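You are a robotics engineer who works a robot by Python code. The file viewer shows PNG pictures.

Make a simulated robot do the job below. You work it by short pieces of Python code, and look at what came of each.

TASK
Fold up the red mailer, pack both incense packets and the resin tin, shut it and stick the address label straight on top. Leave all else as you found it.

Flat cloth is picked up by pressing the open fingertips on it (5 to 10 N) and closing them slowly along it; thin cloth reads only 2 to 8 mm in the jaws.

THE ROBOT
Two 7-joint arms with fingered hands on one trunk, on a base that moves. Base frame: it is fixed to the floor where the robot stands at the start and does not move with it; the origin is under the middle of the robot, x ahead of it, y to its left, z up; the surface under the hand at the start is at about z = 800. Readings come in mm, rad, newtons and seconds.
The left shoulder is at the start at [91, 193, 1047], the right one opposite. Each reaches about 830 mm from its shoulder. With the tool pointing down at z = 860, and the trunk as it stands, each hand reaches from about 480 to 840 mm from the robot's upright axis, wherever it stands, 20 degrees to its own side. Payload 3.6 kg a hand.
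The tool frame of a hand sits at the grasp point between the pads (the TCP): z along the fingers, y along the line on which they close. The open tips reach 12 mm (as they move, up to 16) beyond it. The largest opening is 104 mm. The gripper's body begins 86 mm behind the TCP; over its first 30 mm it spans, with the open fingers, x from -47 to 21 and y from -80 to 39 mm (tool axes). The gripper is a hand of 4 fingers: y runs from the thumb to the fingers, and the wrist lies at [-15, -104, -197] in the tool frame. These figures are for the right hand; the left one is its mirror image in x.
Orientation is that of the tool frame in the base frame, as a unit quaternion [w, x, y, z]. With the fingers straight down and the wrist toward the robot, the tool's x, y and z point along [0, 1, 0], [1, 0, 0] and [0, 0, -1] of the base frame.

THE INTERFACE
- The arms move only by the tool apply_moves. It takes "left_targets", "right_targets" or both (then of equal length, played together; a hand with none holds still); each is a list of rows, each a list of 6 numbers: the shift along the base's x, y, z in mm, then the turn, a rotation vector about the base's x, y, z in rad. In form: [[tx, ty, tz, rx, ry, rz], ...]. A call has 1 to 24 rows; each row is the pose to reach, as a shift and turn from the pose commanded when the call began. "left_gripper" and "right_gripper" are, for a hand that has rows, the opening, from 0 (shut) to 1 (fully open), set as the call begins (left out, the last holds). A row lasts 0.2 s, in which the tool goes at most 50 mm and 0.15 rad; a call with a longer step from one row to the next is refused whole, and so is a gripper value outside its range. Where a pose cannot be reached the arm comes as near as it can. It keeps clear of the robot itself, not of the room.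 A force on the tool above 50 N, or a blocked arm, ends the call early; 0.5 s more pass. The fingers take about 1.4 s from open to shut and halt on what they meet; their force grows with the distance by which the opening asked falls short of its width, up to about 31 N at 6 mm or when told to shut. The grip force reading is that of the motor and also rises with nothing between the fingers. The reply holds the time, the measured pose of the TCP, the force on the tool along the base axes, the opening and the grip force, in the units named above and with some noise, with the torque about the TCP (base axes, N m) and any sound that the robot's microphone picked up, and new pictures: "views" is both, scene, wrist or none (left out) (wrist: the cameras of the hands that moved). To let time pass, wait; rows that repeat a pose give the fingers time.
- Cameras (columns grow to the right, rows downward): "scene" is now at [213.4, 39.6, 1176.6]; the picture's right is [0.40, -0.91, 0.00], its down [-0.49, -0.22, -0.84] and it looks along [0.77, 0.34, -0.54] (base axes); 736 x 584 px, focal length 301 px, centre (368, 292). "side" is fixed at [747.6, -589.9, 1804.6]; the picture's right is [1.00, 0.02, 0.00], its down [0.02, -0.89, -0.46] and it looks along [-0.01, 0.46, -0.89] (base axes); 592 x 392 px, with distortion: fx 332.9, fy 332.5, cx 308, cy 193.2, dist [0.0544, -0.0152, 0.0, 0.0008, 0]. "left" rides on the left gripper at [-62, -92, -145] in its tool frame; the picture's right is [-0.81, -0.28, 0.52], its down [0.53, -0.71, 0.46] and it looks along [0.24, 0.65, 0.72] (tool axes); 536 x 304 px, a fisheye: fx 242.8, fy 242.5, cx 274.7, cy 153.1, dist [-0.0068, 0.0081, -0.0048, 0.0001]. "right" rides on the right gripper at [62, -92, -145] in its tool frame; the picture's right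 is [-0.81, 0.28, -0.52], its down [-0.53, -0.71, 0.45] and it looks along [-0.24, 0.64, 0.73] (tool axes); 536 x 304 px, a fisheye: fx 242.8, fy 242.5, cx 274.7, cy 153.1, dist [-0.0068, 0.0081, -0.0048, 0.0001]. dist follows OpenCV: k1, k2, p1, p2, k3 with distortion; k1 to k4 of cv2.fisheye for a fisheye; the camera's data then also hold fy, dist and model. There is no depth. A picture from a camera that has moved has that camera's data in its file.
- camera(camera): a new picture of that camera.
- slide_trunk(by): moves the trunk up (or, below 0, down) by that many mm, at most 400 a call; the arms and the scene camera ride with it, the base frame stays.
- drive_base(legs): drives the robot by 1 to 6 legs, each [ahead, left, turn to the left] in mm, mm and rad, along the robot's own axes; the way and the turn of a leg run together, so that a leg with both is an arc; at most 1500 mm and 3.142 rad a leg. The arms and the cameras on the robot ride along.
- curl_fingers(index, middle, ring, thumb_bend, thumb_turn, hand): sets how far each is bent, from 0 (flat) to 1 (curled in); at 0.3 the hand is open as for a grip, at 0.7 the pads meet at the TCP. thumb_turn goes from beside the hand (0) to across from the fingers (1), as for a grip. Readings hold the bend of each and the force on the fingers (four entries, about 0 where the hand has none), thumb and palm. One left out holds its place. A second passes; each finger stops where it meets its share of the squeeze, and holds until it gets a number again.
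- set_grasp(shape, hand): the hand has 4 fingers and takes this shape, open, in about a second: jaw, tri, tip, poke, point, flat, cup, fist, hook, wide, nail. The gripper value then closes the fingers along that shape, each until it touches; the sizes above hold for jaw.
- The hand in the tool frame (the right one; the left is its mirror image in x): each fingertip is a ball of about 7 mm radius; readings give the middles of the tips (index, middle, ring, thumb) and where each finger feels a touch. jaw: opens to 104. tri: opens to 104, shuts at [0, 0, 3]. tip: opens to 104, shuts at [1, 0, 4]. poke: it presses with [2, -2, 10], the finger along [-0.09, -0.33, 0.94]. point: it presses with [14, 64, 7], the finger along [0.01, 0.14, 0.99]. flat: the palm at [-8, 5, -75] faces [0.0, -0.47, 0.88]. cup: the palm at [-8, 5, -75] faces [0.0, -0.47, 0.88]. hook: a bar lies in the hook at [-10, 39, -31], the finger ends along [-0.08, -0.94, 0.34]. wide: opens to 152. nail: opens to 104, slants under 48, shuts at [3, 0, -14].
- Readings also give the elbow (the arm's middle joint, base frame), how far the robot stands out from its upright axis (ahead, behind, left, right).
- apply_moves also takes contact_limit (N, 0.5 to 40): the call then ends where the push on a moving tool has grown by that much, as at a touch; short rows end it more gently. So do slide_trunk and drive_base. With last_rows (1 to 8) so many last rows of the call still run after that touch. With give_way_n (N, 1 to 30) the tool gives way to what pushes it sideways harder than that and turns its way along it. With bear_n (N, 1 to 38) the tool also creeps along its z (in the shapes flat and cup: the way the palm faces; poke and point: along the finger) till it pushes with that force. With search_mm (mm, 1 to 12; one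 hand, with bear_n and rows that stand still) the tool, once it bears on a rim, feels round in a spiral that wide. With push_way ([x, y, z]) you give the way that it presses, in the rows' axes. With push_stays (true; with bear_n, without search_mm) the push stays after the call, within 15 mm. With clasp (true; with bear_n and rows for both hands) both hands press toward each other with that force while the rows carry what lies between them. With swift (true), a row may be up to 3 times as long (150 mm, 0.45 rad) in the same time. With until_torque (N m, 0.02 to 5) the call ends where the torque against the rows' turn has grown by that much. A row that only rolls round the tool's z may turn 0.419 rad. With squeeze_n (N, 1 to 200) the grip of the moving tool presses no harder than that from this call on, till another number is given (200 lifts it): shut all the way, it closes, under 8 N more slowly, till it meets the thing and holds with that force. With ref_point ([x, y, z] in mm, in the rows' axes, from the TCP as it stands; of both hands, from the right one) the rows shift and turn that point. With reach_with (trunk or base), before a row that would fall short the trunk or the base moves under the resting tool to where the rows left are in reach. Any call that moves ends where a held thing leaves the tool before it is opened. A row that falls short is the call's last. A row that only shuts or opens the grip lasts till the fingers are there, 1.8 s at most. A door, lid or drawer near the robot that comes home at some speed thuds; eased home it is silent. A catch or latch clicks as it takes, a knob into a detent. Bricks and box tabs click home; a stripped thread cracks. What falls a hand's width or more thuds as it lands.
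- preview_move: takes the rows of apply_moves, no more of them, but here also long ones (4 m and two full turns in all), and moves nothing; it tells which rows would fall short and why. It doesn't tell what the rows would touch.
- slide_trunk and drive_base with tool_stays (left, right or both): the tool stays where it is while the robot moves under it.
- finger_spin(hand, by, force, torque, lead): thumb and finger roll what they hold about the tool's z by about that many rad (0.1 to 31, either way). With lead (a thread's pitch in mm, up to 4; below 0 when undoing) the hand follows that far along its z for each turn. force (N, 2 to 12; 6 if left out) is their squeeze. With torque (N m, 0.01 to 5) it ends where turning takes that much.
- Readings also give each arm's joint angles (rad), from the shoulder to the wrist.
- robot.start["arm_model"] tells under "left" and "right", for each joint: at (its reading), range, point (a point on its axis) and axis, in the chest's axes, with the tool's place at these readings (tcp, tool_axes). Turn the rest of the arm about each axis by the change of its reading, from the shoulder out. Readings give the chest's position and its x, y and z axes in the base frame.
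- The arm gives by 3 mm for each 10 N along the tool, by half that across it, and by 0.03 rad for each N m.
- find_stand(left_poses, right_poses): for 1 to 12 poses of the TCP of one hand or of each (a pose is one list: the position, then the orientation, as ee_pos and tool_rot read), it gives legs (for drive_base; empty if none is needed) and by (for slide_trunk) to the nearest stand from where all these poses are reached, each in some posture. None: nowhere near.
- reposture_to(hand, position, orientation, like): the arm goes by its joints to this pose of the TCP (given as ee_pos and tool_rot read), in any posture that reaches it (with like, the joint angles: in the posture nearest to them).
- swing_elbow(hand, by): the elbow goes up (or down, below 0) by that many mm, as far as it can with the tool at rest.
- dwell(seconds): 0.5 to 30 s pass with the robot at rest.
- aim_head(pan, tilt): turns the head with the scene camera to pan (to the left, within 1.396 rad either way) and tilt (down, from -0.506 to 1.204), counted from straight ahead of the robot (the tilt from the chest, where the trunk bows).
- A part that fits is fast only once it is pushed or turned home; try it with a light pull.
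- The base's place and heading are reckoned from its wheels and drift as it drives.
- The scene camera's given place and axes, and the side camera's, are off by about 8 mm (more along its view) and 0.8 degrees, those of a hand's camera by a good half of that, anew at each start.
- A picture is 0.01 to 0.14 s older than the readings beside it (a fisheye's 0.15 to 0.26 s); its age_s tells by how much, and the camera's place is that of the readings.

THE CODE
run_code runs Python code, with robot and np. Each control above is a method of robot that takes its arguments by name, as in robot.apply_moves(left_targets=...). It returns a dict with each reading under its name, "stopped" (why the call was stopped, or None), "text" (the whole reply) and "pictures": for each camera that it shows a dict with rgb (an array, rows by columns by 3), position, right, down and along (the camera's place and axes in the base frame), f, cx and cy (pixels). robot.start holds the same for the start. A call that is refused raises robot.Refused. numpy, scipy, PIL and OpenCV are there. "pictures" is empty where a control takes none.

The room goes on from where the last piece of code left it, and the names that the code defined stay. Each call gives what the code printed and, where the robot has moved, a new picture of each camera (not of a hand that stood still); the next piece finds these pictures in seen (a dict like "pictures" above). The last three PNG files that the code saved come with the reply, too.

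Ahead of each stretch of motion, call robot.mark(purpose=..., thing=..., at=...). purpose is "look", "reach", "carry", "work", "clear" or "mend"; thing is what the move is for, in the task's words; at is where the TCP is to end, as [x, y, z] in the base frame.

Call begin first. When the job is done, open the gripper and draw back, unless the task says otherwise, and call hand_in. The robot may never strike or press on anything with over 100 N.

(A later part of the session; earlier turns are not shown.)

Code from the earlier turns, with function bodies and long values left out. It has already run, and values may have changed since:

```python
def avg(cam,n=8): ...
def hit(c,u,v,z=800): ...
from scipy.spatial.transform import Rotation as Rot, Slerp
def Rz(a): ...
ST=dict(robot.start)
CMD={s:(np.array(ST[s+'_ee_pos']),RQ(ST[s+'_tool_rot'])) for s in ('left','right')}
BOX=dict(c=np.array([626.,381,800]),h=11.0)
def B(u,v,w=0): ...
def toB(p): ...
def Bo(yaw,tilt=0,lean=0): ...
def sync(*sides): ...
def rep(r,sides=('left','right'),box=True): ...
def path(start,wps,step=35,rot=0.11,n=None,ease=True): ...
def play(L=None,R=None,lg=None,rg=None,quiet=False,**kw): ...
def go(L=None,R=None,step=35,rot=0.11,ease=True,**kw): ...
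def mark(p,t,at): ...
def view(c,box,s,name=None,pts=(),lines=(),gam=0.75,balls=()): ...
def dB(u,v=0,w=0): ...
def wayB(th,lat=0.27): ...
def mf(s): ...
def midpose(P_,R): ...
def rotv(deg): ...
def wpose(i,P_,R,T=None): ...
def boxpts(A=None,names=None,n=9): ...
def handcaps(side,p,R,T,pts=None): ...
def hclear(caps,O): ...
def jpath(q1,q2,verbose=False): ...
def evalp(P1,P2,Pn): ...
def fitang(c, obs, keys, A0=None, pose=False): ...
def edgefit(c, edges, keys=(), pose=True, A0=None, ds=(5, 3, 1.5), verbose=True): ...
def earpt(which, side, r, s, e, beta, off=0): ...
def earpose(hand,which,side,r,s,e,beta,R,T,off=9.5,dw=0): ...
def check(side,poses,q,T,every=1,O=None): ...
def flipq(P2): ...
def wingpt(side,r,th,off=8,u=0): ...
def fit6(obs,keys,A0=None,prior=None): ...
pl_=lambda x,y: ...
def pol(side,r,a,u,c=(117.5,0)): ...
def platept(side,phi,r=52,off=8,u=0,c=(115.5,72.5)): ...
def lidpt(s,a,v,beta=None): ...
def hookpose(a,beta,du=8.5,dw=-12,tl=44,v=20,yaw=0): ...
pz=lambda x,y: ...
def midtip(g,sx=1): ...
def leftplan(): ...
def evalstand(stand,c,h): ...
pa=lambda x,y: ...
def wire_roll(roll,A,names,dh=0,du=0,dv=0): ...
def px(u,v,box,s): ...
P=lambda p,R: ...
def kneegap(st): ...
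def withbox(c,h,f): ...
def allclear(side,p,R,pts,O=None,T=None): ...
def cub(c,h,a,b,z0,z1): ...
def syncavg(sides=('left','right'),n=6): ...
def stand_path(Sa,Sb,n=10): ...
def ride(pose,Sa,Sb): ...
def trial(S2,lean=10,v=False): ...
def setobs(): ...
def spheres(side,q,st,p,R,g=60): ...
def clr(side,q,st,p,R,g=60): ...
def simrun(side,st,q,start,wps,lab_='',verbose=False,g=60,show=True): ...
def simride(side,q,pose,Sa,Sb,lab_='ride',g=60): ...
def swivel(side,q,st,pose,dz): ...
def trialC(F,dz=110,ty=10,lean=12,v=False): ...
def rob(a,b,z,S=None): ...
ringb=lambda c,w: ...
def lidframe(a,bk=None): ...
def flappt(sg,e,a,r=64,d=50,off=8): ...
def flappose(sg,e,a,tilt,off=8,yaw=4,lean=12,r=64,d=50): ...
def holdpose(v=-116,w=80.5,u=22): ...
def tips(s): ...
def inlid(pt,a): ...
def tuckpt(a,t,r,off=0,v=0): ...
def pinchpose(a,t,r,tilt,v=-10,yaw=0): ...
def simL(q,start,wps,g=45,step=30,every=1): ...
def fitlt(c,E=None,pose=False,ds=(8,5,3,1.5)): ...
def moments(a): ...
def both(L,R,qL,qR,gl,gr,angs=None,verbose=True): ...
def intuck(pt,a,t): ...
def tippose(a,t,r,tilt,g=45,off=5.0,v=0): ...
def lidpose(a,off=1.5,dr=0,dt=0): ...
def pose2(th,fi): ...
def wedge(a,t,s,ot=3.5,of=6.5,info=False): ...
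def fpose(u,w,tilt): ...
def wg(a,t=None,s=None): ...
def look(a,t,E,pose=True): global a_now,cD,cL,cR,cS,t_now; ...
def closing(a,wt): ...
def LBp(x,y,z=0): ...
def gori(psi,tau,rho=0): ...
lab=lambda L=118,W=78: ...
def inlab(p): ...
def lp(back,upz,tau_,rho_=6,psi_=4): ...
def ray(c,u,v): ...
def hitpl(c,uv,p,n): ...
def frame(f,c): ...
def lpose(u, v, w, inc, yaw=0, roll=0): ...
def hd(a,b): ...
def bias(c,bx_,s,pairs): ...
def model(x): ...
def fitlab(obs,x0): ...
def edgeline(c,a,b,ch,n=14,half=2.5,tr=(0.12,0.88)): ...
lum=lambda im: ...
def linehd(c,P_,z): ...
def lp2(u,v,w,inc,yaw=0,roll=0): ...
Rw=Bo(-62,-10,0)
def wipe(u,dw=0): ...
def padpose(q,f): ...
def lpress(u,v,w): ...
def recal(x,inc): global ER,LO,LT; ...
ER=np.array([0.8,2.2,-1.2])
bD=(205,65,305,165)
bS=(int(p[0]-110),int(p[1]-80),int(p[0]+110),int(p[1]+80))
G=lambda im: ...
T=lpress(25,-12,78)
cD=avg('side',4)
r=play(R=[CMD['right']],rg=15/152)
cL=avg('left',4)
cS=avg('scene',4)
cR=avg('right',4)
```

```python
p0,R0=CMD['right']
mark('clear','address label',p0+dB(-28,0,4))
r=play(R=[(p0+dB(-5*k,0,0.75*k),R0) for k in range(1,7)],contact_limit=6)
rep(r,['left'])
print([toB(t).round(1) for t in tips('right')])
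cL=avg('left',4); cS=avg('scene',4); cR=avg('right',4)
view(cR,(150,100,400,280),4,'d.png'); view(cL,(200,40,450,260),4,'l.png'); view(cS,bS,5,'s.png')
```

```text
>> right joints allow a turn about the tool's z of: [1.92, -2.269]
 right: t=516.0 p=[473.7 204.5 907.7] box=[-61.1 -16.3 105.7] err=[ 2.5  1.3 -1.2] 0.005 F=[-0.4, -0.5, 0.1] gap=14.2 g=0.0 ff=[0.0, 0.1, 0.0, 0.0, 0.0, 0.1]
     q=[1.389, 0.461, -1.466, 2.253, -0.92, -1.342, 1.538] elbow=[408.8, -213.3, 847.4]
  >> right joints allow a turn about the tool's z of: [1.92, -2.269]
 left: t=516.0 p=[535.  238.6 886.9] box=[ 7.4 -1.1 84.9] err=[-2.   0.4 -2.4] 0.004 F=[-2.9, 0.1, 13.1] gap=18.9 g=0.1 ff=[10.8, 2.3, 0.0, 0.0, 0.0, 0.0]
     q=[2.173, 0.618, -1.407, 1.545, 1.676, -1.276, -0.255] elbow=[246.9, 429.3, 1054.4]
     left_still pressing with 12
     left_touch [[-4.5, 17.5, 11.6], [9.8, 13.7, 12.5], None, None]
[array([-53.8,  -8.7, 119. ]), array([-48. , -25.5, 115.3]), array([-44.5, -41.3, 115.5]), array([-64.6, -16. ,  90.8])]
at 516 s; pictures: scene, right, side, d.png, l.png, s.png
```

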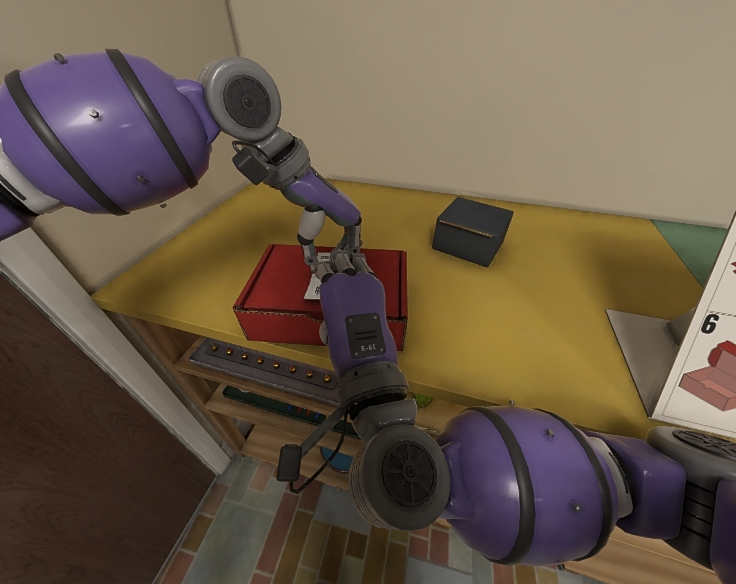

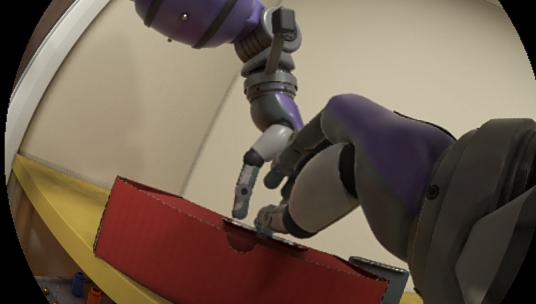

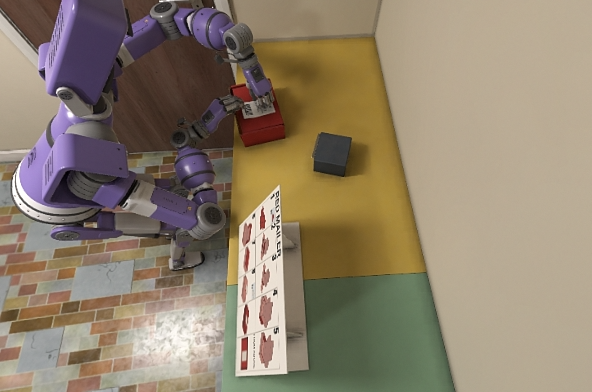

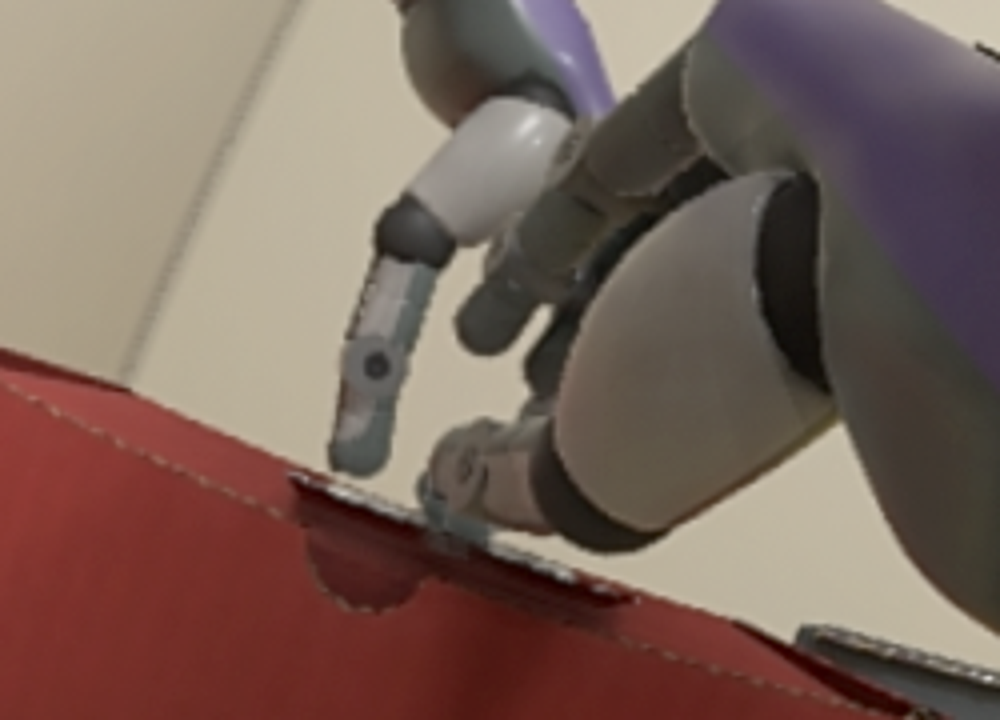

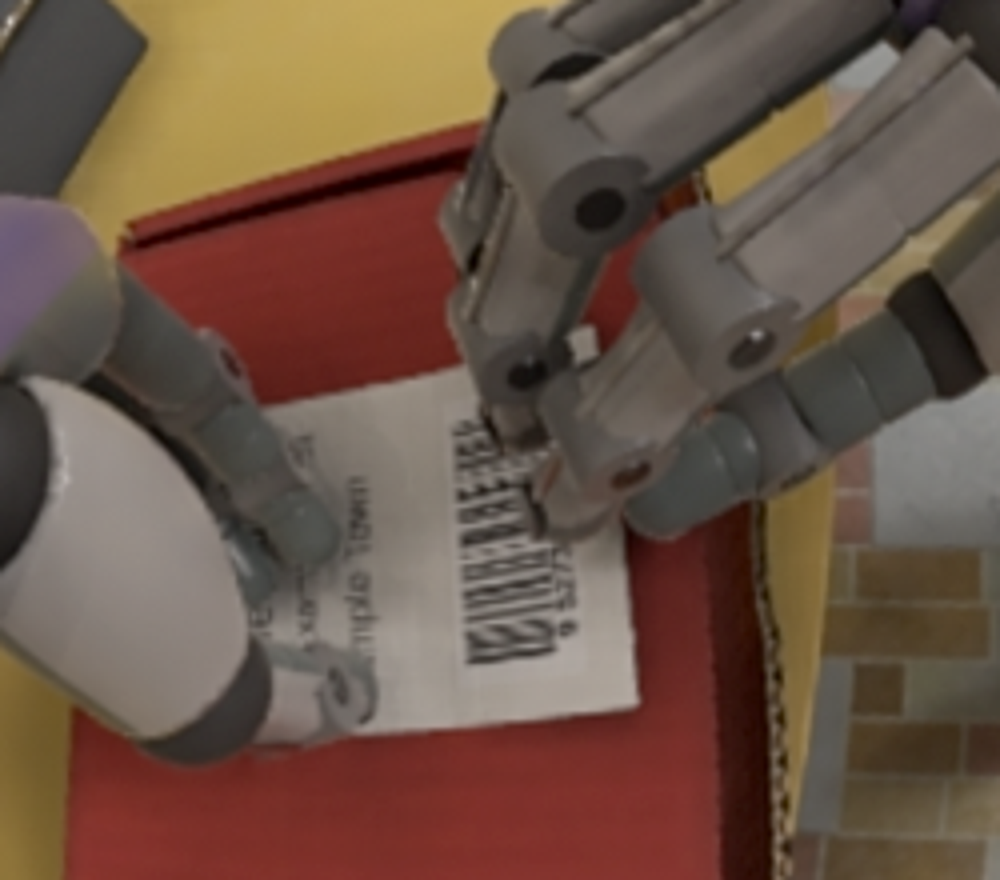

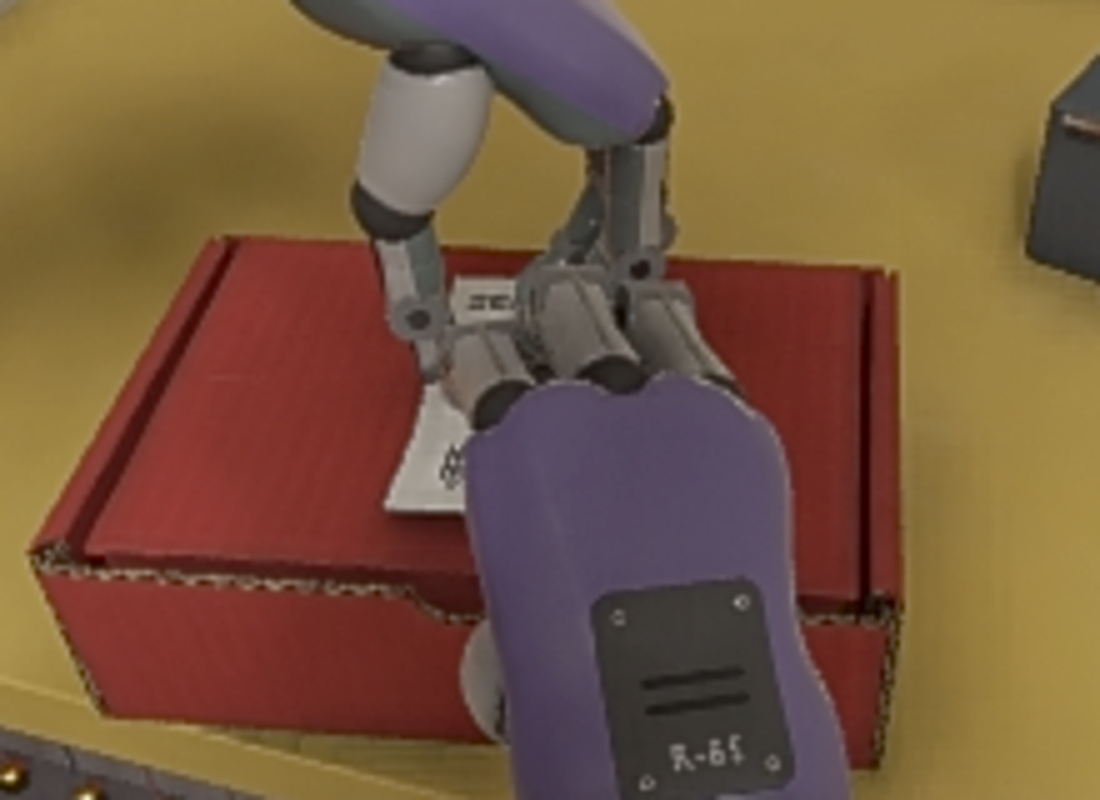

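```python
qL=np.array(ST['left_joint angles']); qR=np.array(ST['right_joint angles'])
tp=np.array(ST['right_fingertips']); print(tp)
for Rr,P in ((Bo(10,54),(-88,-14,57)),(Bo(8,54),(-92,0,46)),(Bo(8,60),(-92,0,46))):
    print([toB(B(*P)+Rr@t).round(1) for t in tp])
Rr=Bo(8,56)
W=[(B(-88,-12,108),Rot.from_matrix([CMD['right'][1],Rr]).mean().as_matrix()),(B(-106,-4,85),Rr),(B(-103,2,52),Rr),(B(-93,2,47),Rr)]
pp=path(CMD['right'],W,20)
for p,R in pp: print([toB(p+R@t).round(0) for t in tp])
both([CMD['left']]*len(pp),pp,qL,qR,20,14)
both([lpress(u,-12,77) for u in (10,-10,-38)],[W[-1]]*3,qL,qR,20,14)
# front wall top from the scene picture
for p in ((100,567),(390,587),(850,620)): print(toB(hit(cS,*px(*p,bS,5),875)).round(1))
for p in ((103,715),(480,745),(878,770)): print(toB(hit(cS,*px(*p,bS,5),800)).round(1))
for p in ((386,512),(460,516),(456,279)): print(toB(hit(cS,*px(*p,bS,5),874)).round(1))
```

```text
[[  6.1  15.4   3.8]
 [-11.9  13.9   3.5]
 [-27.7  15.    0.1]
 [ -0.4 -15.    3.1]]
[array([-97.4,  -6.2,  68.8]), array([-86. , -18.8,  74.9]), array([-79.2, -32.1,  81.3]), array([-78. , -12.9,  45.4])]
[array([-101.1,    8.1,   57.8]), array([-90.2,  -4.9,  63.9]), array([-83.8, -18.4,  70.3]), array([-82. ,   0.8,  34.4])]
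[array([-102.3,    8. ,   56.9]), array([-92.1,  -5.2,  63.9]), array([-86.4, -18.7,  70.7]), array([-80.8,   1. ,  35.5])]
[array([-61.,  -9., 121.]), array([-55., -25., 118.]), array([-51., -41., 118.]), array([-70., -16.,  92.])]
[array([-66.,  -8., 122.]), array([-59., -24., 119.]), array([-54., -40., 120.]), array([-72., -16.,  92.])]
[array([-71.,  -7., 122.]), array([-63., -23., 120.]), array([-59., -39., 121.]), array([-75., -15.,  92.])]
[array([-77.,  -6., 123.]), array([-68., -22., 121.]), array([-63., -37., 123.]), array([-78., -14.,  93.])]
[array([-83.,  -5., 123.]), array([-74., -20., 122.]), array([-68., -35., 125.]), array([-81., -13.,  93.])]
[array([-89.,  -3., 123.]), array([-80., -19., 123.]), array([-74., -33., 126.]), array([-84., -12.,  93.])]
[array([-97.,  -2., 121.]), array([-87., -16., 123.]), array([-81., -31., 127.]), array([-88., -10.,  92.])]
[array([-104.,    0.,  116.]), array([-94., -14., 120.]), array([-87., -28., 124.]), array([-92.,  -8.,  89.])]
[array([-110.,    2.,  110.]), array([-100.,  -12.,  114.]), array([-93., -26., 120.]), array([-95.,  -6.,  84.])]
[array([-114.,    4.,  102.]), array([-104.,  -10.,  108.]), array([-97., -23., 114.]), array([-96.,  -4.,  78.])]
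[array([-115.,    4.,   93.]), array([-105.,   -9.,  100.]), array([-99., -22., 106.]), array([-95.,  -3.,  71.])]
[array([-114.,    7.,   77.]), array([-104.,   -6.,   83.]), array([-97., -19.,  90.]), array([-94.,  -0.,  54.])]
[array([-113.,   10.,   64.]), array([-102.,   -3.,   70.]), array([-96., -17.,  77.]), array([-93.,   3.,  41.])]
[array([-103.,   10.,   59.]), array([-92.,  -3.,  65.]), array([-86., -16.,  71.]), array([-83.,   3.,  36.])]
0 True True arm 49 L [ 9. -2. 87.] [121, 129, 4, 201, 73] R [-67. -16. 107.] [58, 249, 85, 9, 34, 27]
1 True True arm 52 L [ 9. -2. 87.] [121, 129, 4, 201, 73] R [-71. -16. 108.] [59, 253, 84, 9, 35, 29]
2 True True arm 55 L [ 9. -2. 87.] [121, 129, 4, 201, 73] R [-75. -15. 108.] [61, 258, 82, 9, 37, 32]
3 True True arm 58 L [ 9. -2. 87.] [121, 129, 4, 201, 73] R [-79. -14. 108.] [61, 263, 80, 10, 36, 36]
4 True True arm 63 L [ 9. -2. 87.] [121, 129, 4, 201, 73] R [-83. -13. 108.] [62, 268, 77, 10, 31, 40]
5 True True arm 67 L [ 9. -2. 87.] [121, 129, 4, 201, 73] R [-88. -12. 108.] [61, 274, 72, 11, 21, 46]
6 True True arm 72 L [ 9. -2. 87.] [121, 129, 4, 201, 73] R [-93. -10. 107.] [60, 273, 65, 11, 10, 53]
7 True True arm 75 L [ 9. -2. 87.] [121, 129, 4, 201, 73] R [-99.  -8. 103.] [56, 264, 56, 12, -2, 62]
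8 True True arm 79 L [ 9. -2. 87.] [121, 129, 4, 201, 73] R [-103.   -6.   97.] [52, 254, 46, 11, -15, 70]
9 True True arm 82 L [ 9. -2. 87.] [121, 129, 4, 201, 73] R [-106.   -5.   90.] [48, 243, 35, 9, -28, 71]
10 True True arm 82 L [ 9. -2. 87.] [121, 129, 4, 201, 73] R [-106.   -4.   82.] [47, 236, 28, 8, -37, 66]
11 True True arm 85 L [ 9. -2. 87.] [121, 129, 4, 201, 73] R [-105.   -1.   66.] [49, 240, 34, 6, -36, 63]
12 True True arm 83 L [ 9. -2. 87.] [121, 129, 4, 201, 73] R [-103.    2.   53.] [52, 244, 39, 6, -35, 60]
13 True True arm 74 L [ 9. -2. 87.] [121, 129, 4, 201, 73] R [-93.   2.  47.] [52, 239, 35, -4, -42, 58]
0 True True arm 59 L [-6. -2. 84.] [112, 126, 1, 197, 74] R [-93.   2.  47.] [54, 243, 35, -4, -39, 61]
1 True True arm 41 L [-26.  -2.  84.] [103, 126, 1, 197, 75] R [-93.   2.  47.] [54, 243, 35, -4, -39, 61]
2 True True arm 16 L [-54.  -2.  84.] [93, 125, 1, 197, 66] R [-93.   2.  47.] [54, 243, 35, -4, -39, 61]
[-80.9  93.9  73. ]
[-80.9  15.1  73. ]
[ -81.3 -105.7   73. ]
[-73.8 117.1  -2. ]
[-74.2   0.3  -2. ]
[ -72.3 -118.5   -2. ]
[-52.3  23.6  72. ]
[-51.9   2.8  72. ]
[58.6 28.  72. ]
at 516 s; pictures: none, as the robot has not moved
```

```python
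R0=CMD['right'][1]; print(Rz(-BOX['h'])@R0)
print(Rz(-BOX['h'])@Bo(10,54))
```

```text
[[-0.37  0.42  0.83]
 [ 0.92  0.03  0.39]
 [ 0.14  0.91 -0.39]]
[[-0.6  -0.52  0.61]
 [ 0.68  0.06  0.73]
 [-0.41  0.85  0.33]]
at 516 s; pictures: none, as the robot has not moved
```

```python
R0=np.array([[0,1,0],[1,0,0],[0,0,-1.]]); print(np.abs(Bo(-62,-10,0)-Rw).max())
for Rr,P in ((Bo(10,54),(-88,-14,57)),(Bo(10,54),(-92,5,50)),(Bo(14,62),(-92,5,50))):
    print([toB(B(*P)+Rr@t).round(1) for t in tp], [toB(B(*P)+Rr@np.array(t)).round(1) for t in ([6,7,4],[-11,7,4],[-27,8,0],[0,-8,3])])
    both([lpress(-38,-12,77)],[(B(*P),Rr)],qL,qR,20,14)
```

```text
0.017635490619051786
[array([-77.1,  -5.9,  67.2]), array([-75.1, -23.8,  66.2]), array([-74.4, -39.7,  69.1]), array([-94.1, -15.5,  43. ])] [array([-81.8,  -6.8,  60.3]), array([-78.9, -23.6,  60.3]), array([-78.7, -39.8,  63.5]), array([-90.2, -14.4,  48.8])]
0 True True arm 14 L [-54.  -2.  84.] [93, 125, 1, 197, 66] R [-88. -14.  57.] [78, 266, 117, -4, 28, 29]
[array([-81.1,  13.1,  60.2]), array([-79.1,  -4.8,  59.2]), array([-78.4, -20.7,  62.1]), array([-98.1,   3.5,  36. ])] [array([-85.8,  12.2,  53.3]), array([-82.9,  -4.6,  53.3]), array([-82.7, -20.8,  56.5]), array([-94.2,   4.6,  41.8])]
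0 True True arm 14 L [-54.  -2.  84.] [93, 125, 1, 197, 66] R [-92.   5.  50.] [91, 279, 120, -5, 31, 35]
[array([-83.2,  13.5,  61.8]), array([-79.8,  -4.2,  60.6]), array([-78.4, -20.2,  63.2]), array([-96.1,   3.6,  35.3])] [array([-86.8,  12.5,  54.3]), array([-82.7,  -4. ,  54.3]), array([-81.8, -20.3,  57.1]), array([-93.1,   4.7,  41.5])]
0 True True arm 13 L [-54.  -2.  84.] [93, 125, 1, 197, 66] R [-92.   5.  50.] [79, 279, 119, -4, 31, 38]
at 516 s; pictures: none, as the robot has not moved
```

```python
Rr=Bo(6,54)
def rmix(a,b,t): return Slerp([0,1],Rot.from_matrix([a,b]))(t).as_matrix()
def rbr(u,v=8,w=44): return (B(u,v,w)-ER,Rr)
W=[(B(-92,-10,104)-ER,rmix(CMD['right'][1],Rr,0.45)),rbr(-113,0,80),rbr(-112,7,50),rbr(-103)]
pp=path(CMD['right'],W,24)
for p,R in pp: print([toB(p+ER+R@t).round(0) for t in tp])
both([CMD['left']]*len(pp),pp,qL,qR,20,14)
both([lpress(u,-12,77) for u in (10,-10,-30)],[W[-1]]*3,qL,qR,20,14); print(ER)
```

```text
[array([-68.,  -6., 118.]), array([-64., -23., 115.]), array([-61., -39., 115.]), array([-80., -13.,  91.])]
[array([-83.,  -2., 116.]), array([-79., -20., 113.]), array([-77., -36., 115.]), array([-96., -10.,  89.])]
[array([-97.,   4., 105.]), array([-95., -14., 103.]), array([-94., -30., 105.]), array([-113.,   -5.,   79.])]
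[array([-102.,    8.,   85.]), array([-101.,  -10.,   84.]), array([-101.,  -26.,   87.]), array([-119.,   -0.,   61.])]
[array([-101.,   13.,   64.]), array([-100.,   -5.,   63.]), array([-101.,  -21.,   66.]), array([-119.,    5.,   39.])]
[array([-92.,  15.,  54.]), array([-91.,  -3.,  53.]), array([-91., -19.,  56.]), array([-109.,    7.,   30.])]
0 True True arm 55 L [ 9. -2. 87.] [121, 129, 4, 201, 73] R [-78. -15. 107.] [60, 259, 104, 12, 29, 22]
1 True True arm 65 L [ 9. -2. 87.] [121, 129, 4, 201, 73] R [-93. -12. 105.] [70, 274, 125, 17, 26, 20]
2 True True arm 79 L [ 9. -2. 87.] [121, 129, 4, 201, 73] R [-109.   -6.   95.] [92, 290, 140, 25, 30, 22]
3 True True arm 88 L [ 9. -2. 87.] [121, 129, 4, 201, 73] R [-114.   -1.   76.] [110, 297, 146, 16, 36, 21]
4 True True arm 91 L [ 9. -2. 87.] [121, 129, 4, 201, 73] R [-114.    4.   55.] [111, 298, 145, 12, 40, 24]
5 True True arm 84 L [ 9. -2. 87.] [121, 129, 4, 201, 73] R [-104.    6.   45.] [109, 292, 135, 3, 39, 27]
0 True True arm 69 L [-6. -2. 84.] [112, 126, 1, 197, 74] R [-104.    6.   45.] [109, 292, 135, 3, 40, 27]
1 True True arm 50 L [-26.  -2.  84.] [103, 126, 1, 197, 75] R [-104.    6.   45.] [109, 292, 135, 3, 40, 27]
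2 True True arm 33 L [-46.  -2.  84.] [96, 126, 2, 197, 70] R [-104.    6.   45.] [109, 292, 135, 3, 40, 27]
[ 0.8  2.2 -1.2]
at 516 s; pictures: none, as the robot has not moved
```

```python
mark('reach','red mailer',rbr(-99)[0])
r=play(R=pp)
r=play(R=[rbr(-100),rbr(-98),rbr(-96)],contact_limit=2)
rep(r,['left'])
print([toB(t).round(1) for t in tips('right')])
cL=avg('left',4); cS=avg('scene',4)
view(cL,(200,40,450,260),4,'l.png'); view(cS,bS,5,'s.png')
```

```text
>> right joints allow a turn about the tool's z of: [1.222, -4.189]
 right: t=517.7 p=[426.9 216.1 844.6] box=[-102.7    8.1   42.6] err=[ 1.1  2.4 -2.6] 0.002 F=[1.1, -0.8, 0.1] gap=14.2 g=0.1 ff=[0.1, 0.0, 0.1, 0.1, 0.0, 0.0]
     q=[1.216, 0.155, -1.496, 2.119, -0.972, -1.689, 1.206] elbow=[352.3, -129.9, 796.6]
  >> right joints allow a turn about the tool's z of: [1.222, -4.189]
  >> stopped in row 3 (right hand): the force on the tool changed by as much as was asked; the commanded pose now lies on the row's line, as far along as the tool got
  STOPPED stopped in row 3 (right hand): the force on the tool changed by as much as was asked; the commanded pose now lies on the row's line, as far along as the tool got
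 right: t=518.7 p=[427.7 216.6 845.2] box=[-101.7    8.3   43.2] err=[0. 0. 0.] 0.000 F=[-0.3, 0.5, 0.4] gap=14.9 g=0.2 ff=[0.0, 0.8, 0.0, 0.0, 0.0, 0.0]
     q=[1.216, 0.155, -1.491, 2.119, -0.97, -1.684, 1.204] elbow=[352.3, -129.9, 796.6]
     right_touch [None, [-11.4, 24.1, 5.5], None, None]
  >> right joints allow a turn about the tool's z of: [1.222, -4.189]
  >> stopped in row 3 (right hand): the force on the tool changed by as much as was asked; the commanded pose now lies on the row's line, as far along as the tool got
  STOPPED stopped in row 3 (right hand): the force on the tool changed by as much as was asked; the commanded pose now lies on the row's line, as far along as the tool got
 left: t=518.7 p=[535.7 237.3 888.3] box=[ 7.7 -2.5 86.3] err=[-1.3 -0.9 -1. ] 0.004 F=[-2.2, 0.5, 13.7] gap=19.6 g=0.0 ff=[12.5, 0.0, 0.1, 0.1, 0.0, 0.1]
     q=[2.173, 0.618, -1.405, 1.545, 1.676, -1.276, -0.255] elbow=[246.3, 425.7, 1052.1]
     left_still pressing with 12
     left_touch [[-5.3, 17.7, 11.8], None, None, None]
[array([-90.4,  15.7,  53.4]), array([-88.8,  -2.3,  52.5]), array([-90. , -18.3,  55.3]), array([-108. ,    7.3,   29.2])]
at 519 s; pictures: scene, right, side, l.png, s.png
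```

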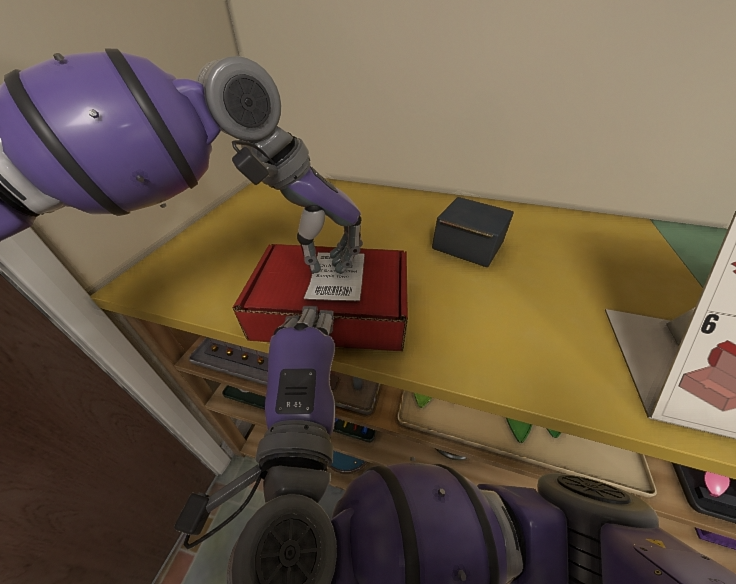

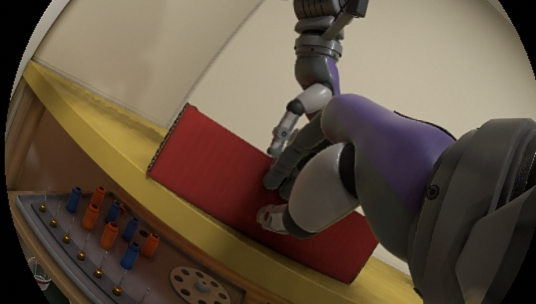

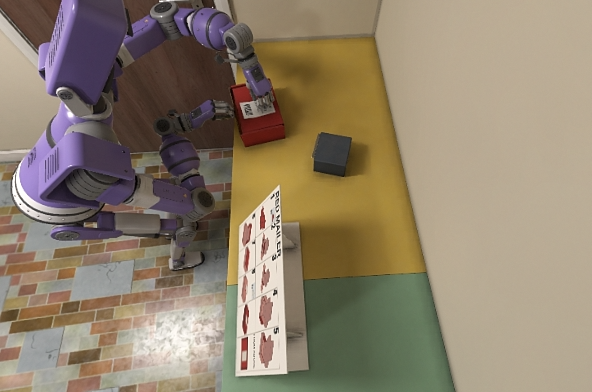

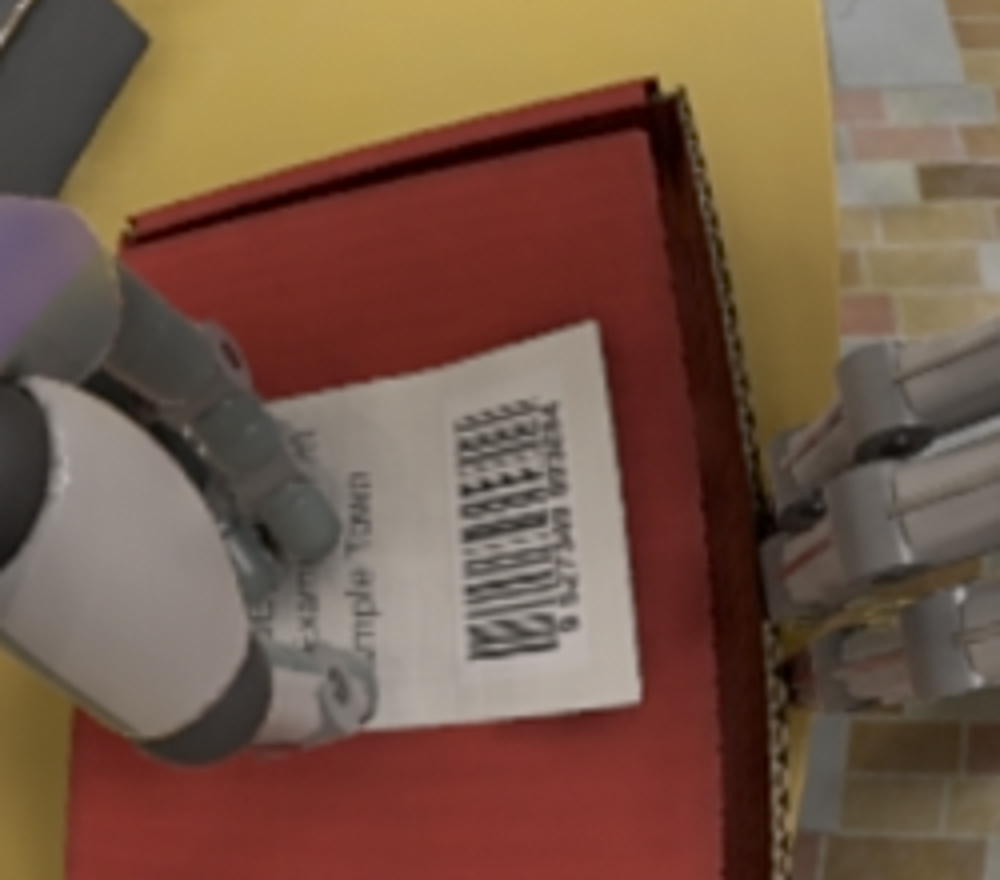

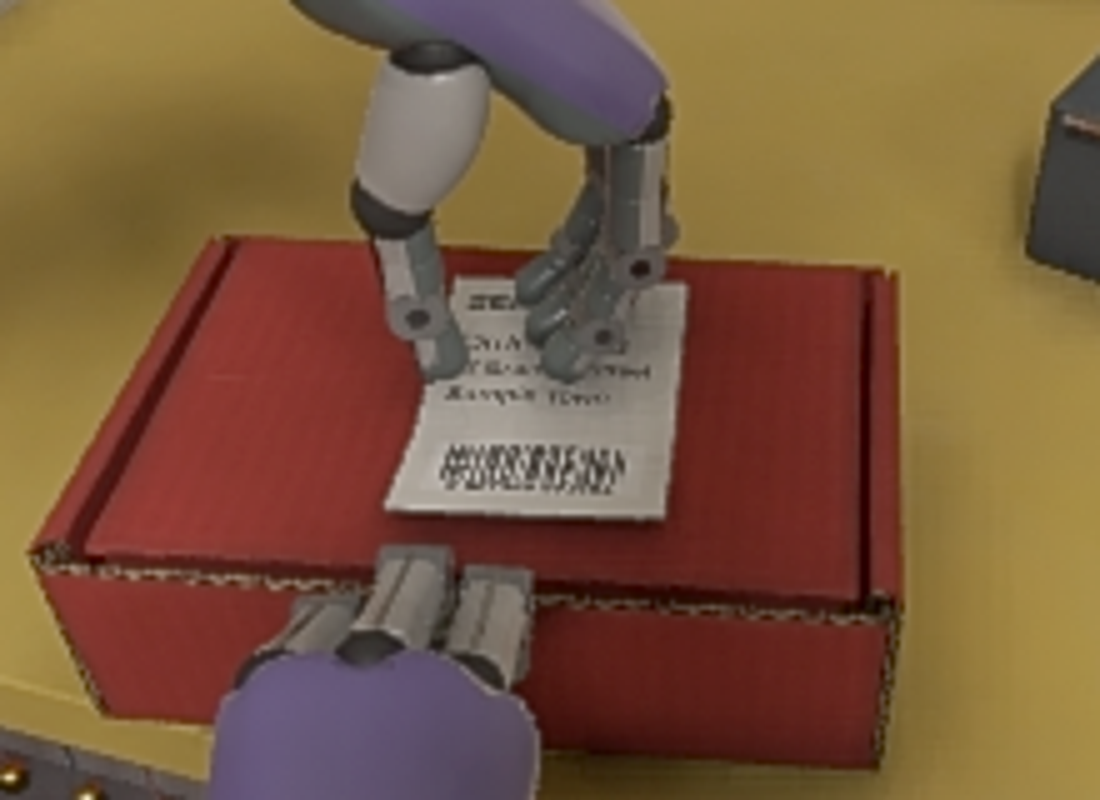

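```python
cS0=avg('scene',8)
sync('left'); pL,RL=CMD['left']
mark('work','address label',pL+dB(-56,0,-2))
r=play(L=[(pL+dB(-4.5*k,0,0),Rw) for k in range(1,5)],bear_n=10,push_way=[0,0,-1],push_stays=True)
rep(r,['right']); print([toB(t).round(1) for t in tips('left')])
cL=avg('left',4); cS=avg('scene',8)
view(cL,(200,40,450,260),4,'l.png'); view(cS,bS,5,'s.png')
```

```text
>> left joints allow a turn about the tool's z of: [1.571, -3.316]
 left: t=520.0 p=[519.  233.2 888.5] box=[-9.5 -1.7 86.5] err=[0. 0. 0.] 0.000 F=[2.9, 0.8, 9.7] gap=21.3 g=0.1 ff=[8.6, 0.0, 0.0, 0.0, 0.1, 0.0]
     q=[2.169, 0.661, -1.4, 1.637, 1.66, -1.271, -0.194] elbow=[238.2, 436.0, 1051.1]
     left_still pressing with 10
     left_touch [[-6.7, 21.9, 12.6], None, None, None]
  >> left joints allow a turn about the tool's z of: [1.571, -3.316]
 right: t=520.0 p=[428.1 216.5 845. ] box=[-101.4    8.1   43. ] err=[ 0.4 -0.1 -0.2] 0.000 F=[-1.5, -1.4, -0.6] gap=15.0 g=0.1 ff=[0.0, 2.0, 0.0, 0.0, 0.0, 0.1]
     q=[1.216, 0.155, -1.491, 2.121, -0.97, -1.686, 1.203] elbow=[352.3, -129.9, 796.6]
     right_touch [None, [-12.5, 24.2, 5.6], None, None]
[array([ -5.9, -22.1,  79. ]), array([  7.2, -11.2,  80.3]), array([22.5, -4.9, 83.7]), array([-18.3,  14.5,  86.2])]
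at 520 s; pictures: scene, left, side, l.png, s.png
```

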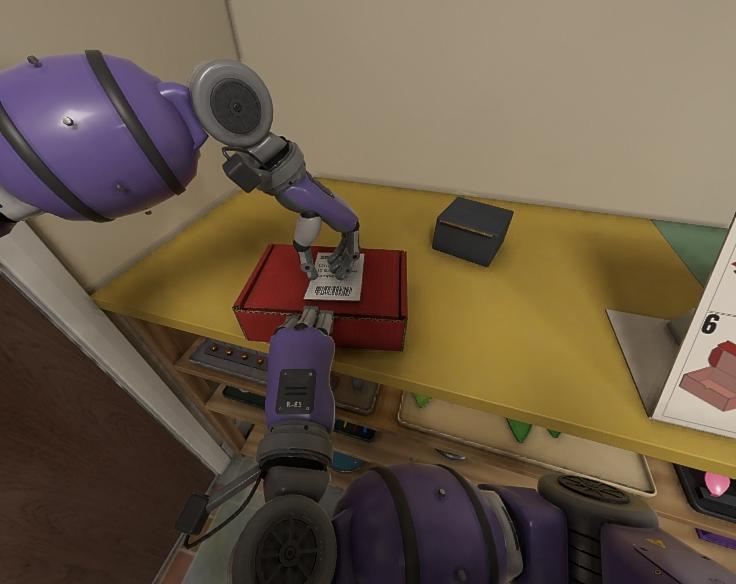

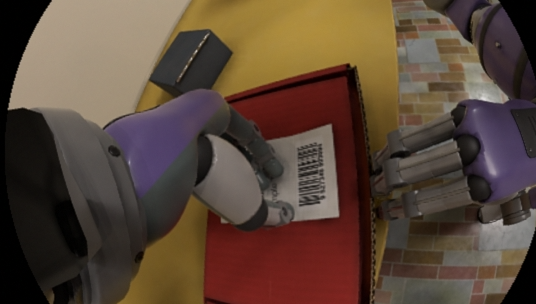

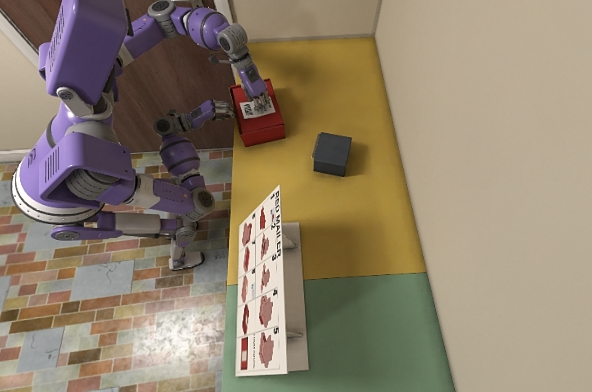

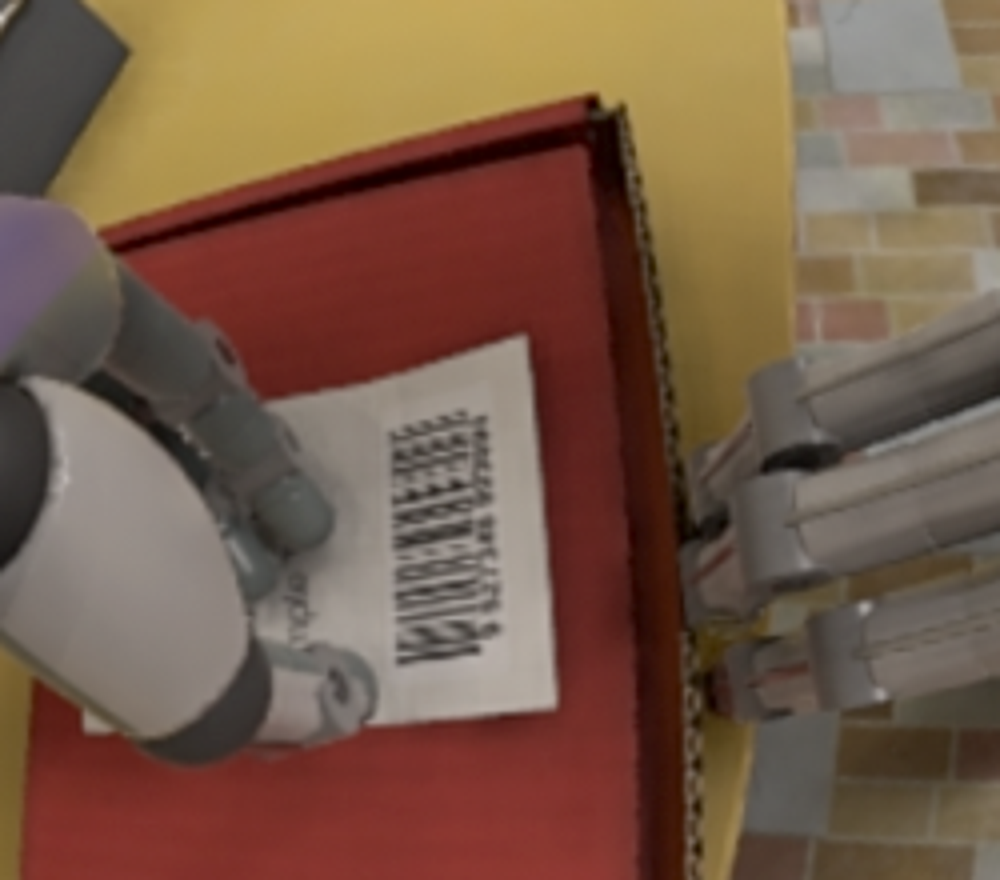

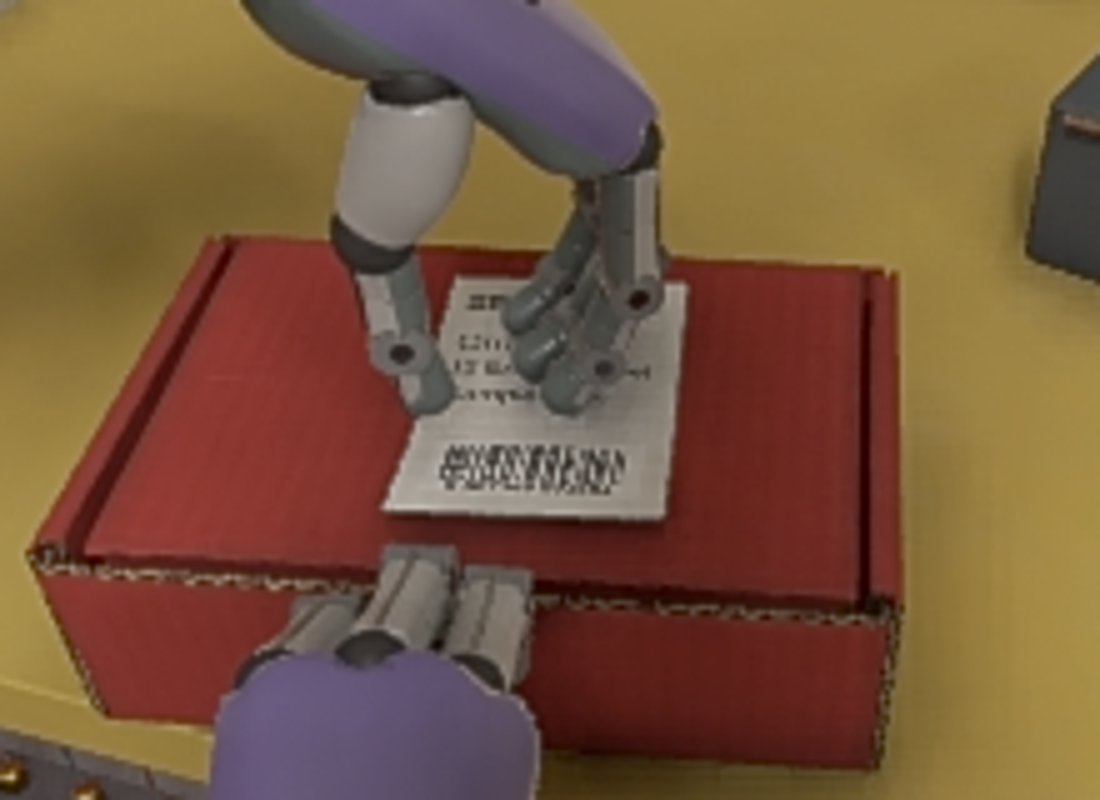

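```python
sync('left'); pL,RL=CMD['left']
r=play(L=[(pL+dB(-6.5*k,0.7*k,-0.15*k),Rw) for k in range(1,7)],bear_n=10,push_way=[0,0,-1],push_stays=True)
rep(r,['right']); print([toB(t).round(1) for t in tips('left')])
cL=avg('left',4); cS=avg('scene',8)
view(cL,(170,40,420,260),4,'l.png'); view(cS,bS,5,'s.png')
```

```text
>> left joints allow a turn about the tool's z of: [2.618, -3.316]
 left: t=521.6 p=[480.  226.8 885.4] box=[-48.7   3.2  83.4] err=[0. 0. 0.] 0.000 F=[3.9, 0.4, 8.8] gap=21.0 g=0.1 ff=[8.1, 1.1, 0.0, 0.1, 0.1, 0.0]
     q=[2.155, 0.752, -1.389, 1.827, 1.632, -1.264, -0.094] elbow=[212.4, 452.3, 1050.1]
     left_still pressing with 10
     left_touch [[-7.1, 17.0, 10.8], [11.1, 14.9, 10.7], None, None]
  >> left joints allow a turn about the tool's z of: [2.618, -3.316]
 right: t=521.6 p=[427.8 216.2 845. ] box=[-101.8    7.9   43. ] err=[ 0.1 -0.4 -0.2] 0.002 F=[-2.0, -2.3, 0.4] gap=14.3 g=0.1 ff=[0.0, 2.8, 0.0, 0.0, 0.1, 0.0]
     q=[1.215, 0.155, -1.492, 2.121, -0.972, -1.686, 1.204] elbow=[352.3, -129.9, 796.6]
     right_touch [None, [-12.5, 24.0, 6.7], None, None]
[array([-46.7, -13.7,  77.9]), array([-32. ,  -6.3,  77.2]), array([-16.7,  -0. ,  80.5]), array([-57.5,  19.5,  83.1])]
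at 522 s; pictures: scene, left, side, l.png, s.png
```

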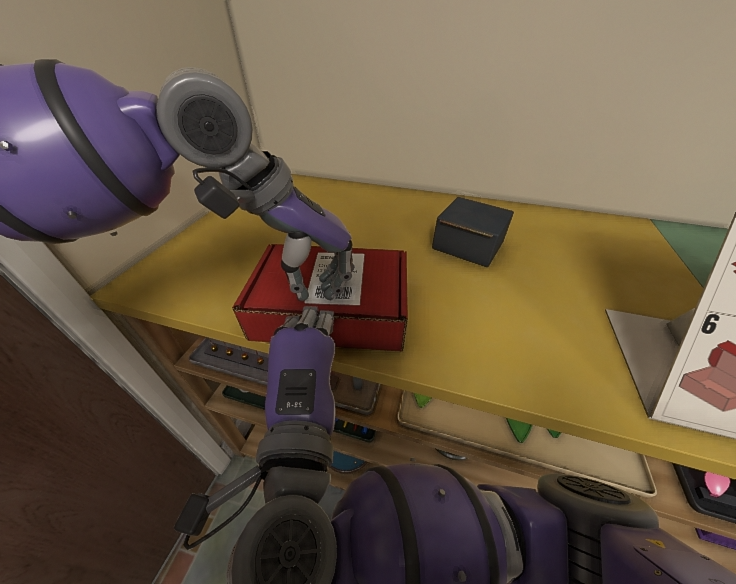

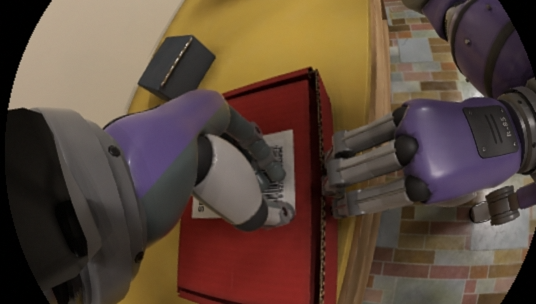

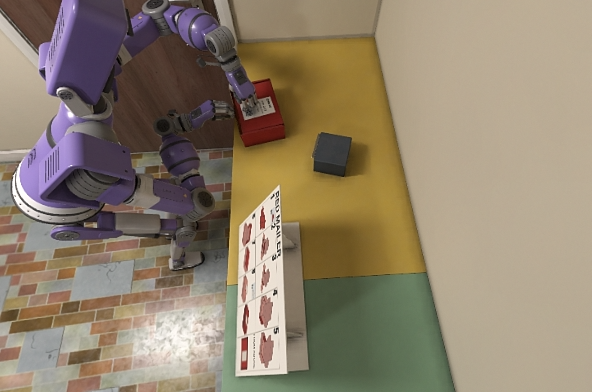

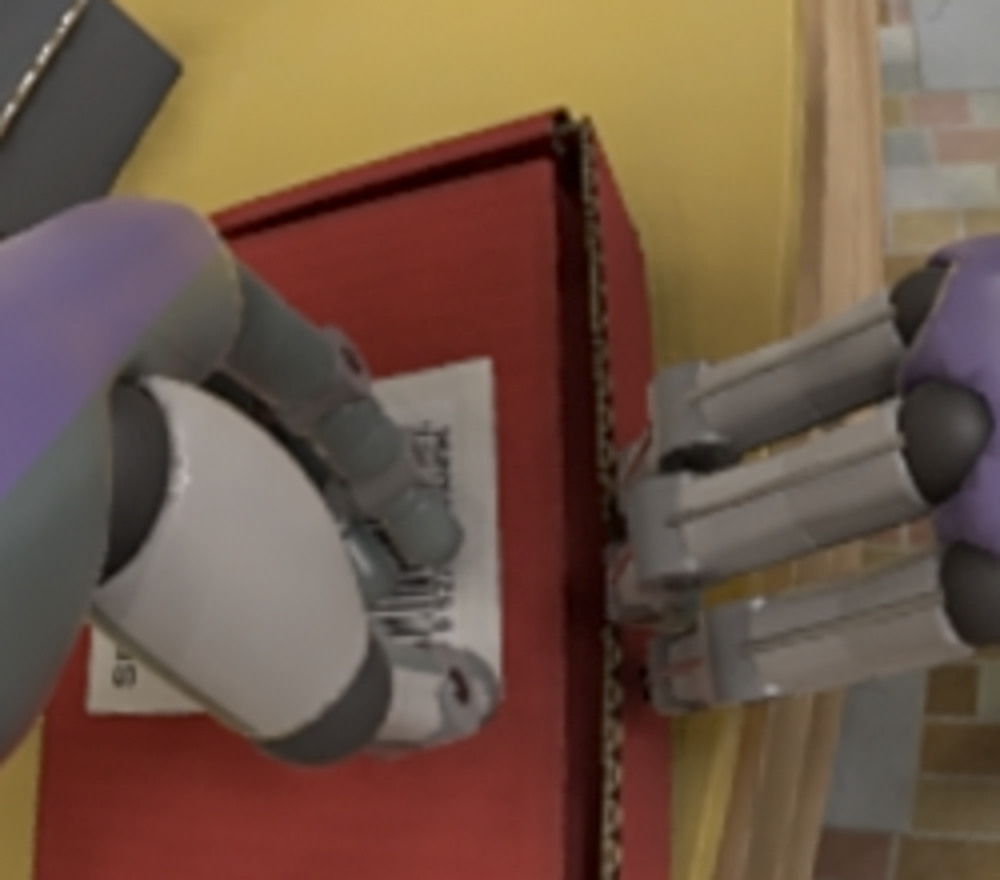

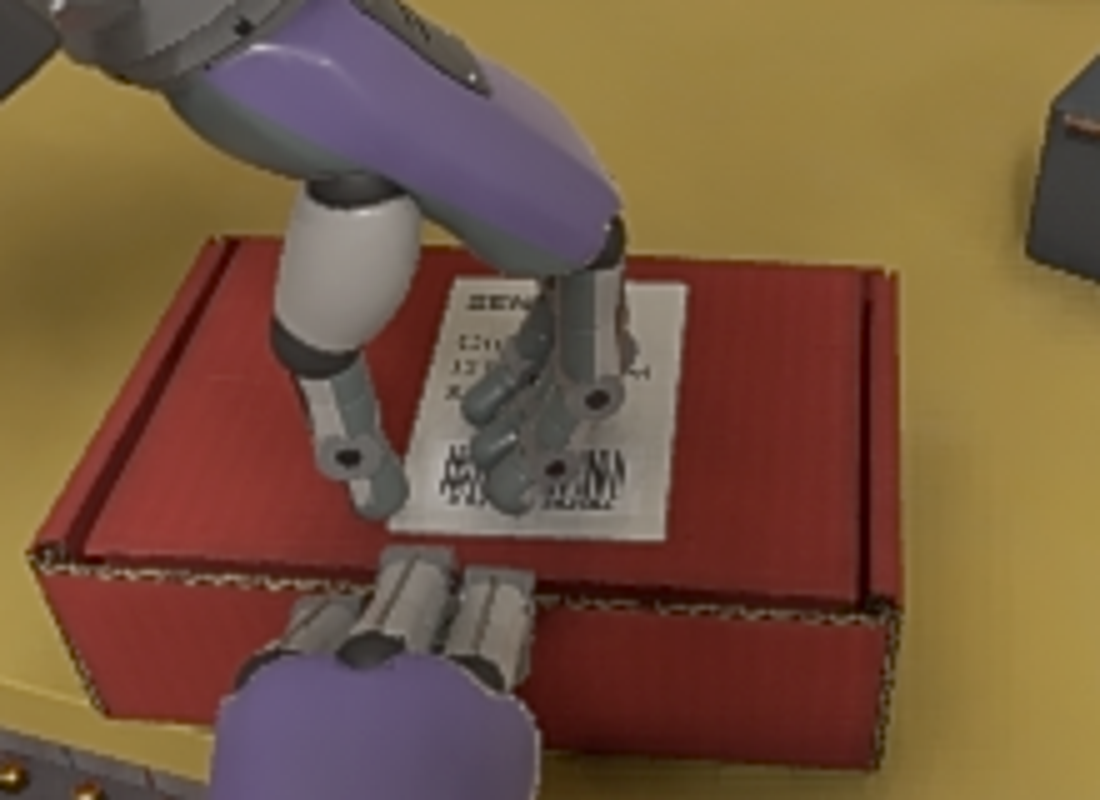

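```python
sync('left'); pL,RL=CMD['left']
mark('work','address label',pL+dB(100,0,2))
r=play(L=[(pL+dB(100*k/11,0,0.2*k),Rw) for k in range(1,12)],bear_n=10,push_way=[0,0,-1])
rep(r,['right']); print([toB(t).round(1) for t in tips('left')])
cL=avg('left',4); cS=avg('scene',8)
view(cL,(200,40,480,260),4,'l.png'); view(cS,bS,5,'s.png')
```

```text
>> left joints allow a turn about the tool's z of: [0.873, -2.967]
 left: t=524.3 p=[573.3 253.8 888.4] box=[48.4  2.6 86.4] err=[0. 0. 0.] 0.000 F=[-3.9, -1.3, 10.3] gap=20.3 g=0.1 ff=[9.0, 1.3, 0.1, 0.1, 0.0, 0.1]
     q=[2.149, 0.517, -1.349, 1.304, 1.677, -1.325, -0.403] elbow=[268.4, 407.3, 1047.0]
     left_touch [[-6.2, 20.2, 11.9], [11.0, 16.9, 11.9], None, None]
  >> left joints allow a turn about the tool's z of: [0.873, -2.967]
 right: t=524.3 p=[427.9 216.5 845.2] box=[-101.6    8.2   43.2] err=[ 0.2 -0.1  0. ] 0.004 F=[0.3, -0.1, -0.1] gap=14.9 g=0.1 ff=[0.0, 0.0, 0.0, 0.1, 0.1, 0.0]
     q=[1.216, 0.155, -1.491, 2.119, -0.97, -1.684, 1.204] elbow=[352.3, -129.9, 796.6]
[array([ 51. , -15. ,  79.5]), array([66.2, -8.7, 79.6]), array([80.4, -1. , 83.4]), array([39.8, 18.9, 86.1])]
at 524 s; pictures: scene, left, side, l.png, s.png
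```

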